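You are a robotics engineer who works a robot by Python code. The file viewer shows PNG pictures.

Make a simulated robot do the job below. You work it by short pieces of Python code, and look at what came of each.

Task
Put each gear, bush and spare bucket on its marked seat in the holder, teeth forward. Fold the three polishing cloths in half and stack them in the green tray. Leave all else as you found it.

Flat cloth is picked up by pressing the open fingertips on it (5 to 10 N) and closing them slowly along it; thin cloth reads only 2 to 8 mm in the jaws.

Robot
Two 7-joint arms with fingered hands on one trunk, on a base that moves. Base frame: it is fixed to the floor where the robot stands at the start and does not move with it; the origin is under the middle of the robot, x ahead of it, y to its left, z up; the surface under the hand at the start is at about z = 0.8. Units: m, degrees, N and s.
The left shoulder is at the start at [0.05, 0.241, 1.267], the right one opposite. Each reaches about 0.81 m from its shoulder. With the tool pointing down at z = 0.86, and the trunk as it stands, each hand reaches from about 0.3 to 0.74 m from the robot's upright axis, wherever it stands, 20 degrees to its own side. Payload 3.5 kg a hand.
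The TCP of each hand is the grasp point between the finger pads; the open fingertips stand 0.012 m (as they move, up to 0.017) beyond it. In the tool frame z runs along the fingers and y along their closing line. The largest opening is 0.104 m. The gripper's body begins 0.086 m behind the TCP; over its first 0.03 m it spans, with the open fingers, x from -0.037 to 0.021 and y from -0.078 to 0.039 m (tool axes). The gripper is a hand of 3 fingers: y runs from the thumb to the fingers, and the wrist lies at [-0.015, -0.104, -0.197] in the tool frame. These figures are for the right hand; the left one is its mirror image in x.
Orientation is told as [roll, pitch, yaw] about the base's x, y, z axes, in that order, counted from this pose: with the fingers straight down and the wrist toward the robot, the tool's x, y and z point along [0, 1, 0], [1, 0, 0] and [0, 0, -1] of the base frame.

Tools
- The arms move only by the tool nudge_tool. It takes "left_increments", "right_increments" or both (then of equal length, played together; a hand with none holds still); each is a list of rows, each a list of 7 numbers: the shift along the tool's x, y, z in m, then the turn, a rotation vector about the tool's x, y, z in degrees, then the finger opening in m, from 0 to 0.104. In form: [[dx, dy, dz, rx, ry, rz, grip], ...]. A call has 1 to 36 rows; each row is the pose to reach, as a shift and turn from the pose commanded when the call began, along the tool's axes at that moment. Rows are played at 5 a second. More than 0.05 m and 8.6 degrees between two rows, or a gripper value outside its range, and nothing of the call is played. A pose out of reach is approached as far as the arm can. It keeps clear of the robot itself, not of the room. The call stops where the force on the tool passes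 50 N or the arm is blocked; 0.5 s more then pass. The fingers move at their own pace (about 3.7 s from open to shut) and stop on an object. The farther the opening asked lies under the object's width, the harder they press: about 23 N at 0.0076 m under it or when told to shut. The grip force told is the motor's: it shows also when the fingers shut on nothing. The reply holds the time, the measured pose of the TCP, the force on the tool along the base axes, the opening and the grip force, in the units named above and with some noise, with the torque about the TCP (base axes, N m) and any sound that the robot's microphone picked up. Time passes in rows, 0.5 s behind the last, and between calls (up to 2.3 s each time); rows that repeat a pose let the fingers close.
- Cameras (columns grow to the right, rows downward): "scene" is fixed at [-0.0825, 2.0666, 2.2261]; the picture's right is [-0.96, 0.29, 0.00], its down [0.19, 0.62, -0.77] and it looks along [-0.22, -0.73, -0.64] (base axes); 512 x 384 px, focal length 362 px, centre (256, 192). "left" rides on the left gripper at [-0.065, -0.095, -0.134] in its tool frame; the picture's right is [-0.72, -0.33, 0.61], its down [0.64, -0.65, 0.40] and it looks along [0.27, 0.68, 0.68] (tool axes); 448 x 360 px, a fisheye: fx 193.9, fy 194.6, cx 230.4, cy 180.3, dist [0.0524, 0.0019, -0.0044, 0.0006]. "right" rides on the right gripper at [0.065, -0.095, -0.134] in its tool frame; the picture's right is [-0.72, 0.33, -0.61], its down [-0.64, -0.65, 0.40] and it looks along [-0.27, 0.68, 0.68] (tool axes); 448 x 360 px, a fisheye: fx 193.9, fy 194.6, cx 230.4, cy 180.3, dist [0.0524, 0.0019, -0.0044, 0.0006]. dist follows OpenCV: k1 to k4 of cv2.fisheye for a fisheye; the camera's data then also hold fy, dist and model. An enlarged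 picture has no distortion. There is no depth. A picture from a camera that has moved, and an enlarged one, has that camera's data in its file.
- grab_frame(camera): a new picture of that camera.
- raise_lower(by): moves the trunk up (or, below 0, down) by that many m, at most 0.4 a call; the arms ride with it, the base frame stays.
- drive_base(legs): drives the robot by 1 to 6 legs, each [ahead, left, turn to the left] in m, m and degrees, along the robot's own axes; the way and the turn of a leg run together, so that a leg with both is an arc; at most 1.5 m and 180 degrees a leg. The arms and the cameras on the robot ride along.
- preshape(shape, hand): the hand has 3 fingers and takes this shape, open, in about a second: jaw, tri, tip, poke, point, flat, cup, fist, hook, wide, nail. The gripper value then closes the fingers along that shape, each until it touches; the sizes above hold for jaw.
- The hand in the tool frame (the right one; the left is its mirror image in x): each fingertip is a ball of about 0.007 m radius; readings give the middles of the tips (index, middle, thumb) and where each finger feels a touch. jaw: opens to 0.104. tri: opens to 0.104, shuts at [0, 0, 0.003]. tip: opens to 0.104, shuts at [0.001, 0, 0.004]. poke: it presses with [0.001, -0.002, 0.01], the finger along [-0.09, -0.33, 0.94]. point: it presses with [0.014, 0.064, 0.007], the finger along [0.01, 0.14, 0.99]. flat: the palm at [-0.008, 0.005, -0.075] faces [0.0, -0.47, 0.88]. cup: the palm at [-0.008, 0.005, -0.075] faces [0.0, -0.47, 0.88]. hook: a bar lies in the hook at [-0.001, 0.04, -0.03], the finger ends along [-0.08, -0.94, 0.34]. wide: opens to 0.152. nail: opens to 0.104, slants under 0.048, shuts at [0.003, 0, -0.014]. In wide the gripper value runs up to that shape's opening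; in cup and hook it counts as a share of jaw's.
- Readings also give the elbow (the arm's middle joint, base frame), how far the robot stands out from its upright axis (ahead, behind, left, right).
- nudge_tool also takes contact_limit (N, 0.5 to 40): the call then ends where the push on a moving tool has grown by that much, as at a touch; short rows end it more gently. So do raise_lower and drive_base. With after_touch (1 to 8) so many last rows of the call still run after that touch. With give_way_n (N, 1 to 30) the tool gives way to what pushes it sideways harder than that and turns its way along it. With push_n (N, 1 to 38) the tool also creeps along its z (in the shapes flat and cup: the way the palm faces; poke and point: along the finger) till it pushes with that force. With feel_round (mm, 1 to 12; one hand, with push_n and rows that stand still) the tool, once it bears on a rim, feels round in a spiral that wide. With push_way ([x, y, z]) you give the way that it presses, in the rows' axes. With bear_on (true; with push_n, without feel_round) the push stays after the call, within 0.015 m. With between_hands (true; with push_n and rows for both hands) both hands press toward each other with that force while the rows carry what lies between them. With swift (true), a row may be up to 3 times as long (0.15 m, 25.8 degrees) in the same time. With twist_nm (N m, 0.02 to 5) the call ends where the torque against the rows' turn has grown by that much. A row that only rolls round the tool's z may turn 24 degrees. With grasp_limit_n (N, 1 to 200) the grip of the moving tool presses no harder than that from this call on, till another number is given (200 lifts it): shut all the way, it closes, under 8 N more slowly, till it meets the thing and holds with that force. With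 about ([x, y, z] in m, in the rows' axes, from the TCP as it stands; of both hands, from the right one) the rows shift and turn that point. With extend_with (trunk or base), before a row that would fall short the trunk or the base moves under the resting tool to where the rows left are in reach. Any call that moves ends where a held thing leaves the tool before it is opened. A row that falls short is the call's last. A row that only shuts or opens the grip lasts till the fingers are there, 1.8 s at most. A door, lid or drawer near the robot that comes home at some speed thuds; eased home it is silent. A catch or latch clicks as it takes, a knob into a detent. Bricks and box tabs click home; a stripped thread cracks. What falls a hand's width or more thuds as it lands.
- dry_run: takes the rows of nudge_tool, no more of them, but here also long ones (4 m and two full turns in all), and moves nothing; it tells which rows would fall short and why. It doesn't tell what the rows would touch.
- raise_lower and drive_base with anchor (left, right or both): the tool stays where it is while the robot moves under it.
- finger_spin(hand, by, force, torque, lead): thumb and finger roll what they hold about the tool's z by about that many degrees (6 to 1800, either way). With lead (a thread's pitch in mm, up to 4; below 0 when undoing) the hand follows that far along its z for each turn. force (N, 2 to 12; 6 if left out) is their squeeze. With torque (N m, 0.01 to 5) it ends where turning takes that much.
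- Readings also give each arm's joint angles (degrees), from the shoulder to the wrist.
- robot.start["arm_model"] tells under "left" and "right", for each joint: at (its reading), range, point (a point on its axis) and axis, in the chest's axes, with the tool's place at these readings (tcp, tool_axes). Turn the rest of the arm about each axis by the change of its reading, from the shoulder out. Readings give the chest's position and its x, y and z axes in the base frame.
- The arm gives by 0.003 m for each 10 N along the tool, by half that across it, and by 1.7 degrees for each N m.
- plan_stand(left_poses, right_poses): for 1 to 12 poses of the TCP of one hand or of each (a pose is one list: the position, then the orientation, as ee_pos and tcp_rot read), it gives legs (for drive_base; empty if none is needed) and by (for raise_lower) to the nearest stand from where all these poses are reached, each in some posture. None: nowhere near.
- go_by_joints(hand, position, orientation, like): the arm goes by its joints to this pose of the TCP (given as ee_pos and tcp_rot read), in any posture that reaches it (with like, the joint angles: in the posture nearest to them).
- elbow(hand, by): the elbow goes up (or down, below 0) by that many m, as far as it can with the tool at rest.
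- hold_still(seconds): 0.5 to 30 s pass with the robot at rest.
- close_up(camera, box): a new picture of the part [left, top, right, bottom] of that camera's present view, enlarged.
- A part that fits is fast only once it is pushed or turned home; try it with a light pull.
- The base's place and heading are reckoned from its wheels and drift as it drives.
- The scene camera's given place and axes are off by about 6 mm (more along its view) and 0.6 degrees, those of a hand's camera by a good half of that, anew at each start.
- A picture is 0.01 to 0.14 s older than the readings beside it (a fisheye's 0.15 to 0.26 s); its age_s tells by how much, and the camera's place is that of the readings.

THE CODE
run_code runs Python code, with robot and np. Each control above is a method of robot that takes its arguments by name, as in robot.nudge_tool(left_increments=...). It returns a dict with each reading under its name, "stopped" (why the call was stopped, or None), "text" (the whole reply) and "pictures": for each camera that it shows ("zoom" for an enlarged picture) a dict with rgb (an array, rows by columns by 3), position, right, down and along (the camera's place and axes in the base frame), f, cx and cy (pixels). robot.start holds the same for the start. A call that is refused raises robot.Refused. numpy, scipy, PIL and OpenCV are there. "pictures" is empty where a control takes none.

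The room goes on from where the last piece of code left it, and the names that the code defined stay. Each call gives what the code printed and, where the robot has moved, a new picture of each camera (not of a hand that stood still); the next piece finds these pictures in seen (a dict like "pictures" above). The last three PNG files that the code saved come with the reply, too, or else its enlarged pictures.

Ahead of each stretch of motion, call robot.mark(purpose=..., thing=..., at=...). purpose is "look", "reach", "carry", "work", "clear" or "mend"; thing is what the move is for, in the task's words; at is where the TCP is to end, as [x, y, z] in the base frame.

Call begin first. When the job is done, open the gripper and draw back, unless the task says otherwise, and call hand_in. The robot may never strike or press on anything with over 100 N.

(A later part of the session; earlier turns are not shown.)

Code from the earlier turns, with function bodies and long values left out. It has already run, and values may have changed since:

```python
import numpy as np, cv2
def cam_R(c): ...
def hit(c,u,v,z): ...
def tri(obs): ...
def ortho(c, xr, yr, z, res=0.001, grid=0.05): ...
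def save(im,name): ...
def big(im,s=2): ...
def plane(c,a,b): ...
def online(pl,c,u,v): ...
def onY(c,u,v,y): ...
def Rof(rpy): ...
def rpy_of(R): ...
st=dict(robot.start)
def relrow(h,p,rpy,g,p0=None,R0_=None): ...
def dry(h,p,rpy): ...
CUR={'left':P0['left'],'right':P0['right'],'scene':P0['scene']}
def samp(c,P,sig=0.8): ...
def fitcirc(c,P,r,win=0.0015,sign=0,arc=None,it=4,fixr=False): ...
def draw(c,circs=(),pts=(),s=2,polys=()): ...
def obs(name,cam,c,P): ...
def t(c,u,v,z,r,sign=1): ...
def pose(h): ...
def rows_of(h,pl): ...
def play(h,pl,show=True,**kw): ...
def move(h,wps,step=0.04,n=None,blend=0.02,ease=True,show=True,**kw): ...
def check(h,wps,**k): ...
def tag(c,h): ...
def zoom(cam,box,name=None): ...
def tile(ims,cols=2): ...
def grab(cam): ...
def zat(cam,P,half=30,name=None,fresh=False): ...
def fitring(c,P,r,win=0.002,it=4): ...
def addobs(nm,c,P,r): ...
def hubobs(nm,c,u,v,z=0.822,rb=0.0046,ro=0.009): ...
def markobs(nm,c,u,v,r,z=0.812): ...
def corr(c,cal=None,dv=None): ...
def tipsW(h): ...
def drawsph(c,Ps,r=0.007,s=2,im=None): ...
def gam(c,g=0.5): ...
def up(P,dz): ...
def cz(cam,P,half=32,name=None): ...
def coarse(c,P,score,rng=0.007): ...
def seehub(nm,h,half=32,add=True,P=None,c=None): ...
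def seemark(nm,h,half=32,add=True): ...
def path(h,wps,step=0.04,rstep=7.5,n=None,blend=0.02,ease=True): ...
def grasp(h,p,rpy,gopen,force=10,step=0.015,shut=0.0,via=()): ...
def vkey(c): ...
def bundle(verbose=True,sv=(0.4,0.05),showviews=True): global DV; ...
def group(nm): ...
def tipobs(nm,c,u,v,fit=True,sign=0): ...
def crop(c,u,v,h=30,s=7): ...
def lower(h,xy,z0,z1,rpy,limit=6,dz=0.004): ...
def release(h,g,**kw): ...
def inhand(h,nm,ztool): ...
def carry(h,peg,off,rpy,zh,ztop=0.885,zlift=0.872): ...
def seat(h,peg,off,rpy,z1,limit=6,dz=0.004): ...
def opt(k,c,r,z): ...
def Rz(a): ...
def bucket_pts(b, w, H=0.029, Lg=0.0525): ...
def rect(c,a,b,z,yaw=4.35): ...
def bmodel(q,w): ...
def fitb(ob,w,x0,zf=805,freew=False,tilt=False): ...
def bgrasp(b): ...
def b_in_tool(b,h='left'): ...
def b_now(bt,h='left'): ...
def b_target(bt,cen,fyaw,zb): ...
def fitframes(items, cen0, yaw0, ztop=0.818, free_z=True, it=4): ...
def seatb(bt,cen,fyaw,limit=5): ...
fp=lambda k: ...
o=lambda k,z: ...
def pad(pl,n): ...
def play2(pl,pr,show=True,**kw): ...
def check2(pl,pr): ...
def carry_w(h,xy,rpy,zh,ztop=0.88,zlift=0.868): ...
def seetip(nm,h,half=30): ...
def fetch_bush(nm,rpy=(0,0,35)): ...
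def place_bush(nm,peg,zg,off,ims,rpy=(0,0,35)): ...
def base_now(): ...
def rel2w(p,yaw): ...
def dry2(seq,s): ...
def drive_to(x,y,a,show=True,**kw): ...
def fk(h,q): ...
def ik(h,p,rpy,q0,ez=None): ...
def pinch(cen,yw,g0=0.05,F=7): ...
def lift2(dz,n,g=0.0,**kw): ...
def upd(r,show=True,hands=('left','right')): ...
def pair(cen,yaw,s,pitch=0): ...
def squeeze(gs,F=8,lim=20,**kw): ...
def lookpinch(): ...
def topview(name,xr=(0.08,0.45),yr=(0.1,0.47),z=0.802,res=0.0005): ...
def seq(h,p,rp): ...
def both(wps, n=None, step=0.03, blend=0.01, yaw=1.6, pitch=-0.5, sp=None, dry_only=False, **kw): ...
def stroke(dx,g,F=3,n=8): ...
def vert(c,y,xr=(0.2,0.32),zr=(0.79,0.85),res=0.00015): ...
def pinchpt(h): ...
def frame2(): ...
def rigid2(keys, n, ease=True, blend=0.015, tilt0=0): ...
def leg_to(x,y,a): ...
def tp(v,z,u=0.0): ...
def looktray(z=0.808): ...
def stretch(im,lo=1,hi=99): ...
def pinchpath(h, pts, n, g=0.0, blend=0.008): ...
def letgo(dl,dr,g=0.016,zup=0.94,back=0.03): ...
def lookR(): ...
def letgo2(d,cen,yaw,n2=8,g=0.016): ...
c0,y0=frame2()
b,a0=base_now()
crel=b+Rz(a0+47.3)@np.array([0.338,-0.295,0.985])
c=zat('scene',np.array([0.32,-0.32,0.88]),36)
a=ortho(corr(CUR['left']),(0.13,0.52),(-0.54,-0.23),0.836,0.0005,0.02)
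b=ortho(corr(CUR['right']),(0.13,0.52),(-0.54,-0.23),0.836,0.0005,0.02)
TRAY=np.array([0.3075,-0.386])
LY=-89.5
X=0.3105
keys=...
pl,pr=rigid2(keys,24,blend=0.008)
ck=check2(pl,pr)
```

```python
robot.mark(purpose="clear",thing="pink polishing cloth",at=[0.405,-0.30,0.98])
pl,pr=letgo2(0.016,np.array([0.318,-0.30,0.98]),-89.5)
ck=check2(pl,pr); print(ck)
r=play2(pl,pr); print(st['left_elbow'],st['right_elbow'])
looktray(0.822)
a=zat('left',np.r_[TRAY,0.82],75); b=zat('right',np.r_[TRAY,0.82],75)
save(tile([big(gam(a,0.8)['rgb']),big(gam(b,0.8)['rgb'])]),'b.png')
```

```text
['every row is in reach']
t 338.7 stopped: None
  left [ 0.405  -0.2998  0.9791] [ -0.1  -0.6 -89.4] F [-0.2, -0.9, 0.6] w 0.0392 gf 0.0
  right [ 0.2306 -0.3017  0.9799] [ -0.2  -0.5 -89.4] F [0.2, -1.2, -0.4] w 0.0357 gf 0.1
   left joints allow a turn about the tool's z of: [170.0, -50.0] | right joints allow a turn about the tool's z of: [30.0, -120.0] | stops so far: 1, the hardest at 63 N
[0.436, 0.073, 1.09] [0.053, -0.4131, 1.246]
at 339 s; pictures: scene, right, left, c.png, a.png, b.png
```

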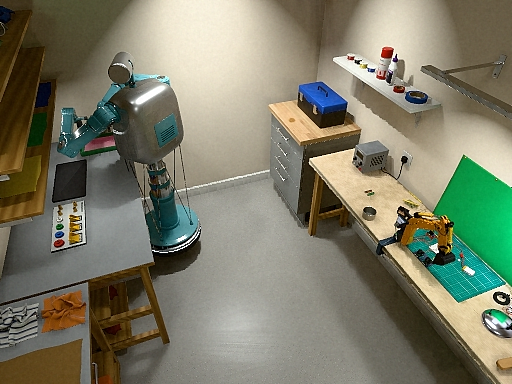

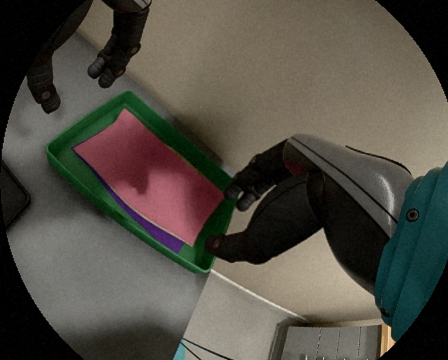

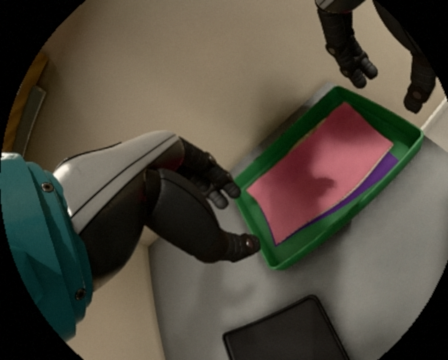

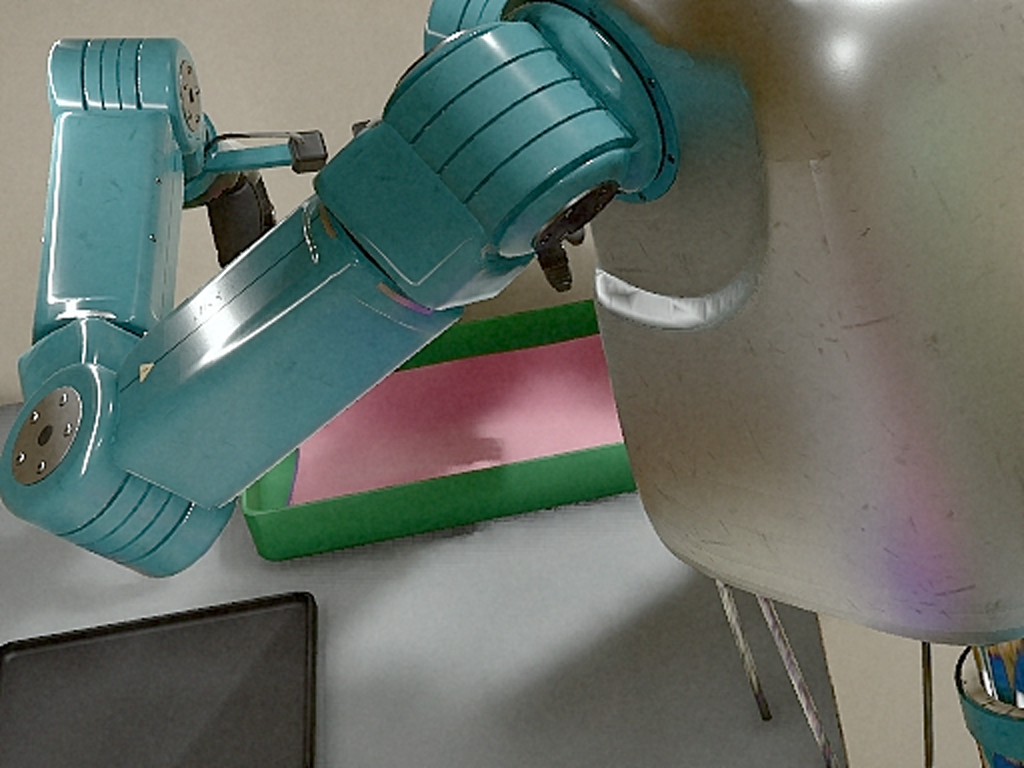

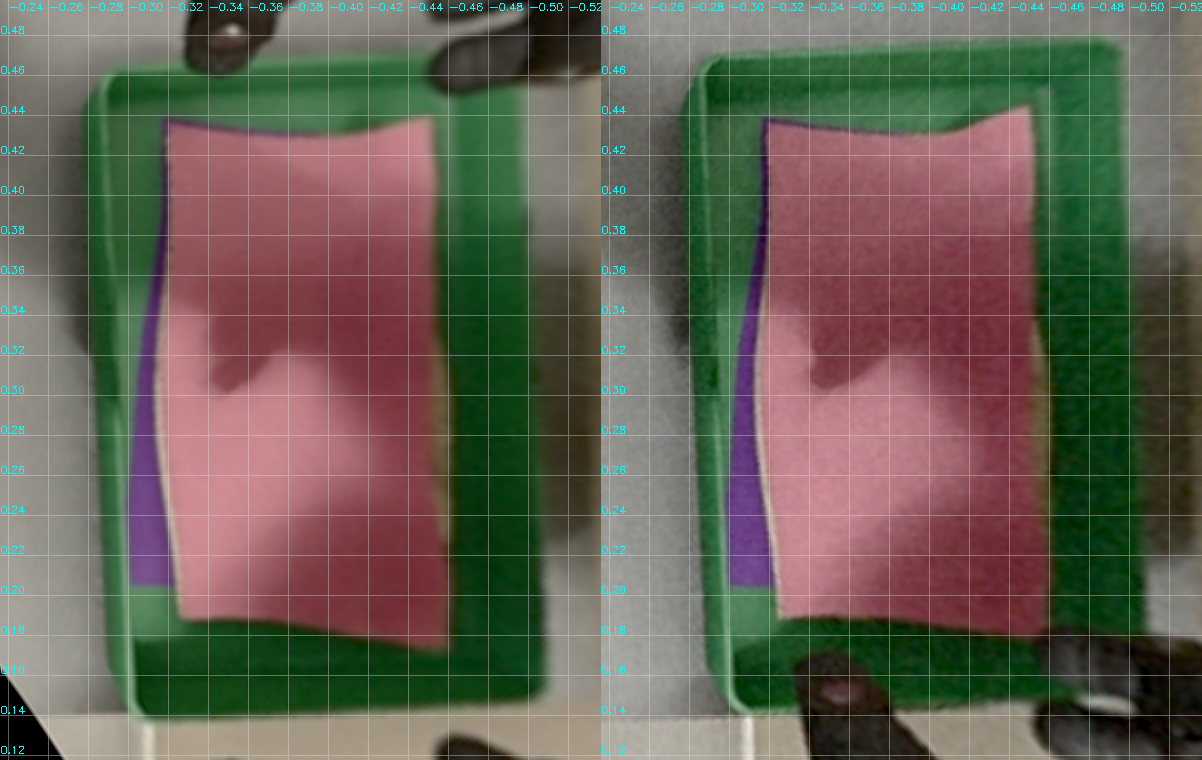

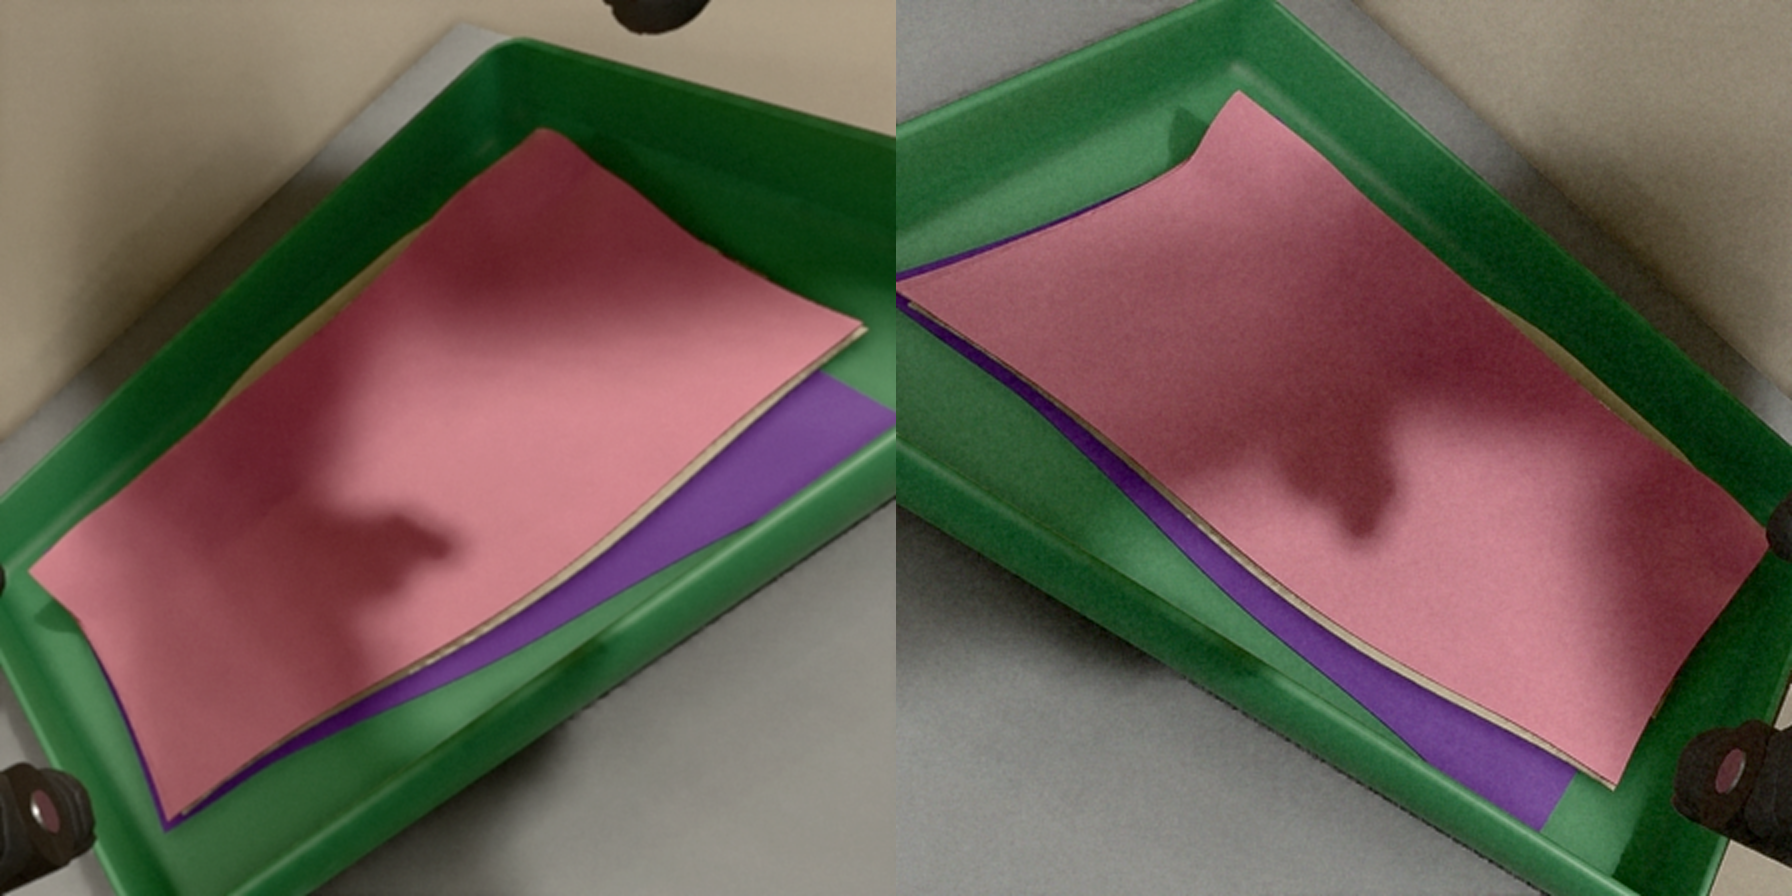

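```python
s=grab('scene')
c=zat('scene',np.array([0.5,0.42,0.82]),32); save(big(c['rgb']),'a.png')
s0=robot.start['pictures']['scene']['rgb']
save(np.hstack([cv2.resize(np.ascontiguousarray(s0),None,fx=1.8,fy=1.8,interpolation=cv2.INTER_CUBIC),cv2.resize(np.ascontiguousarray(s['rgb']),None,fx=1.8,fy=1.8,interpolation=cv2.INTER_CUBIC)]),'b.png')
A=cv2.resize(np.ascontiguousarray(s0[110:290,20:170]),None,fx=5,fy=5,interpolation=cv2.INTER_CUBIC); B=cv2.resize(np.ascontiguousarray(s['rgb'][110:290,20:170]),None,fx=5,fy=5,interpolation=cv2.INTER_CUBIC)
save(np.hstack([A,B]),'c.png')
```

```text
at 339 s; pictures: a.png, b.png, c.png
```

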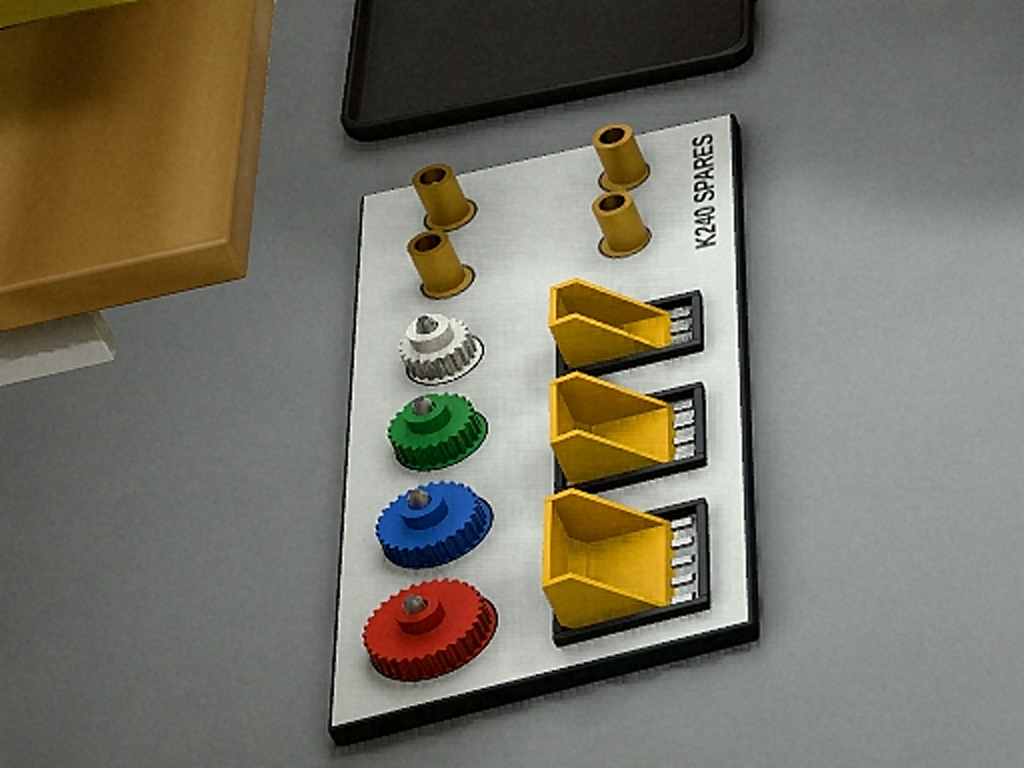

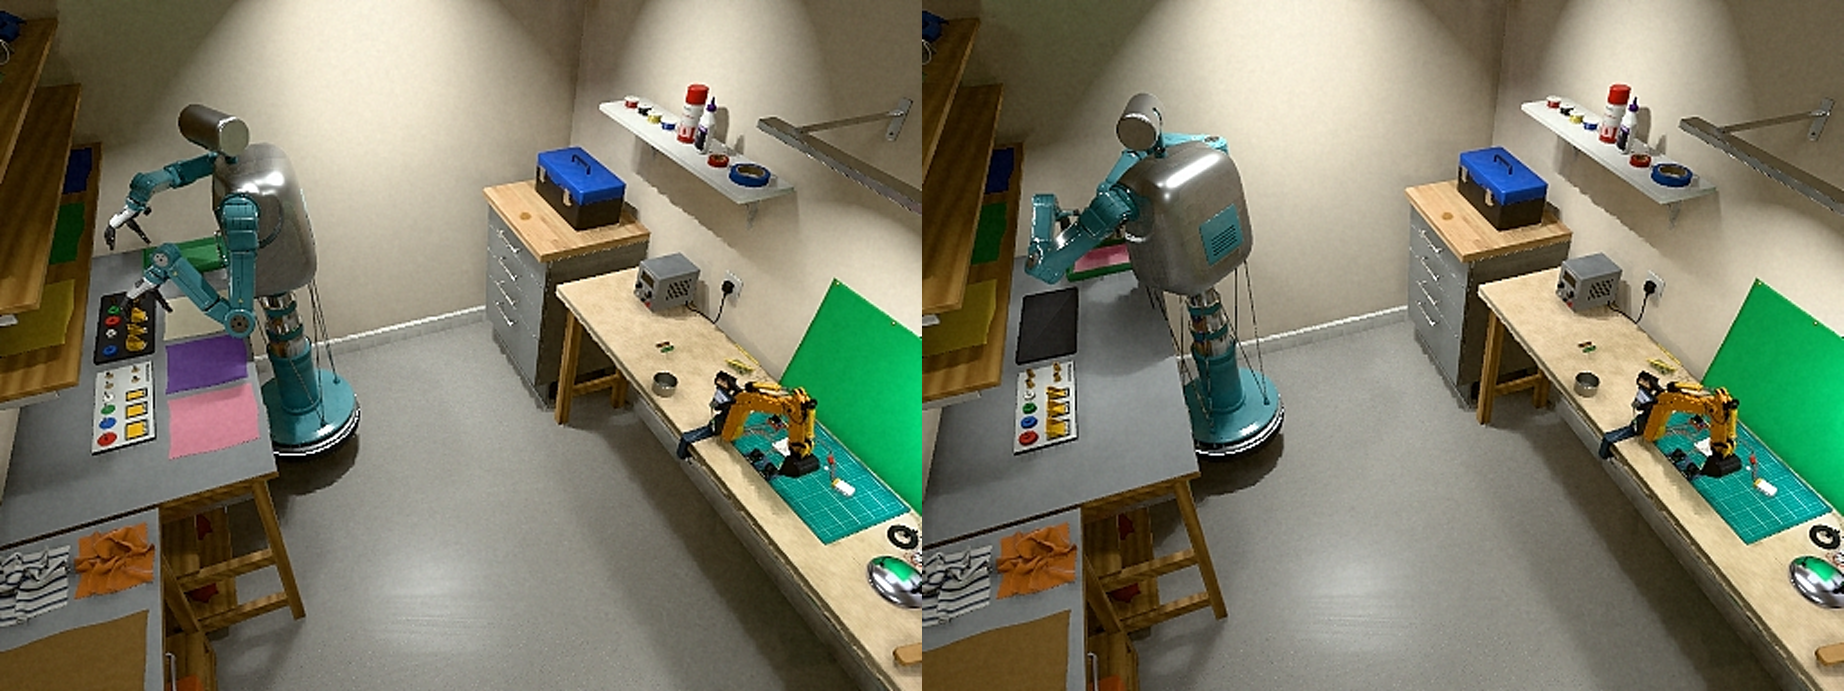

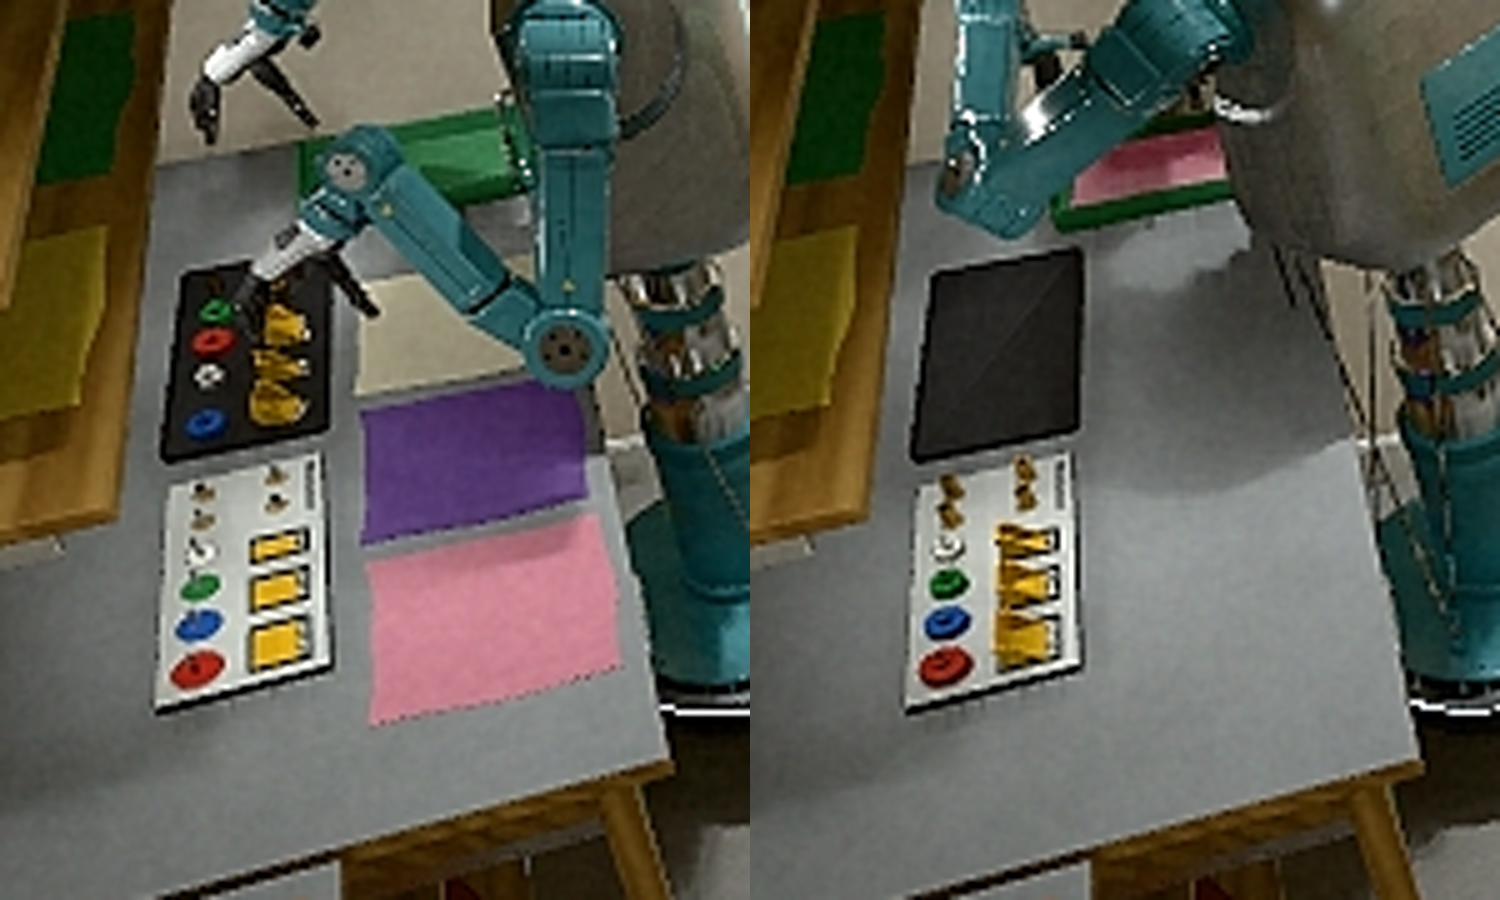

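Request:
hand_in()

```text
Handed in.
```

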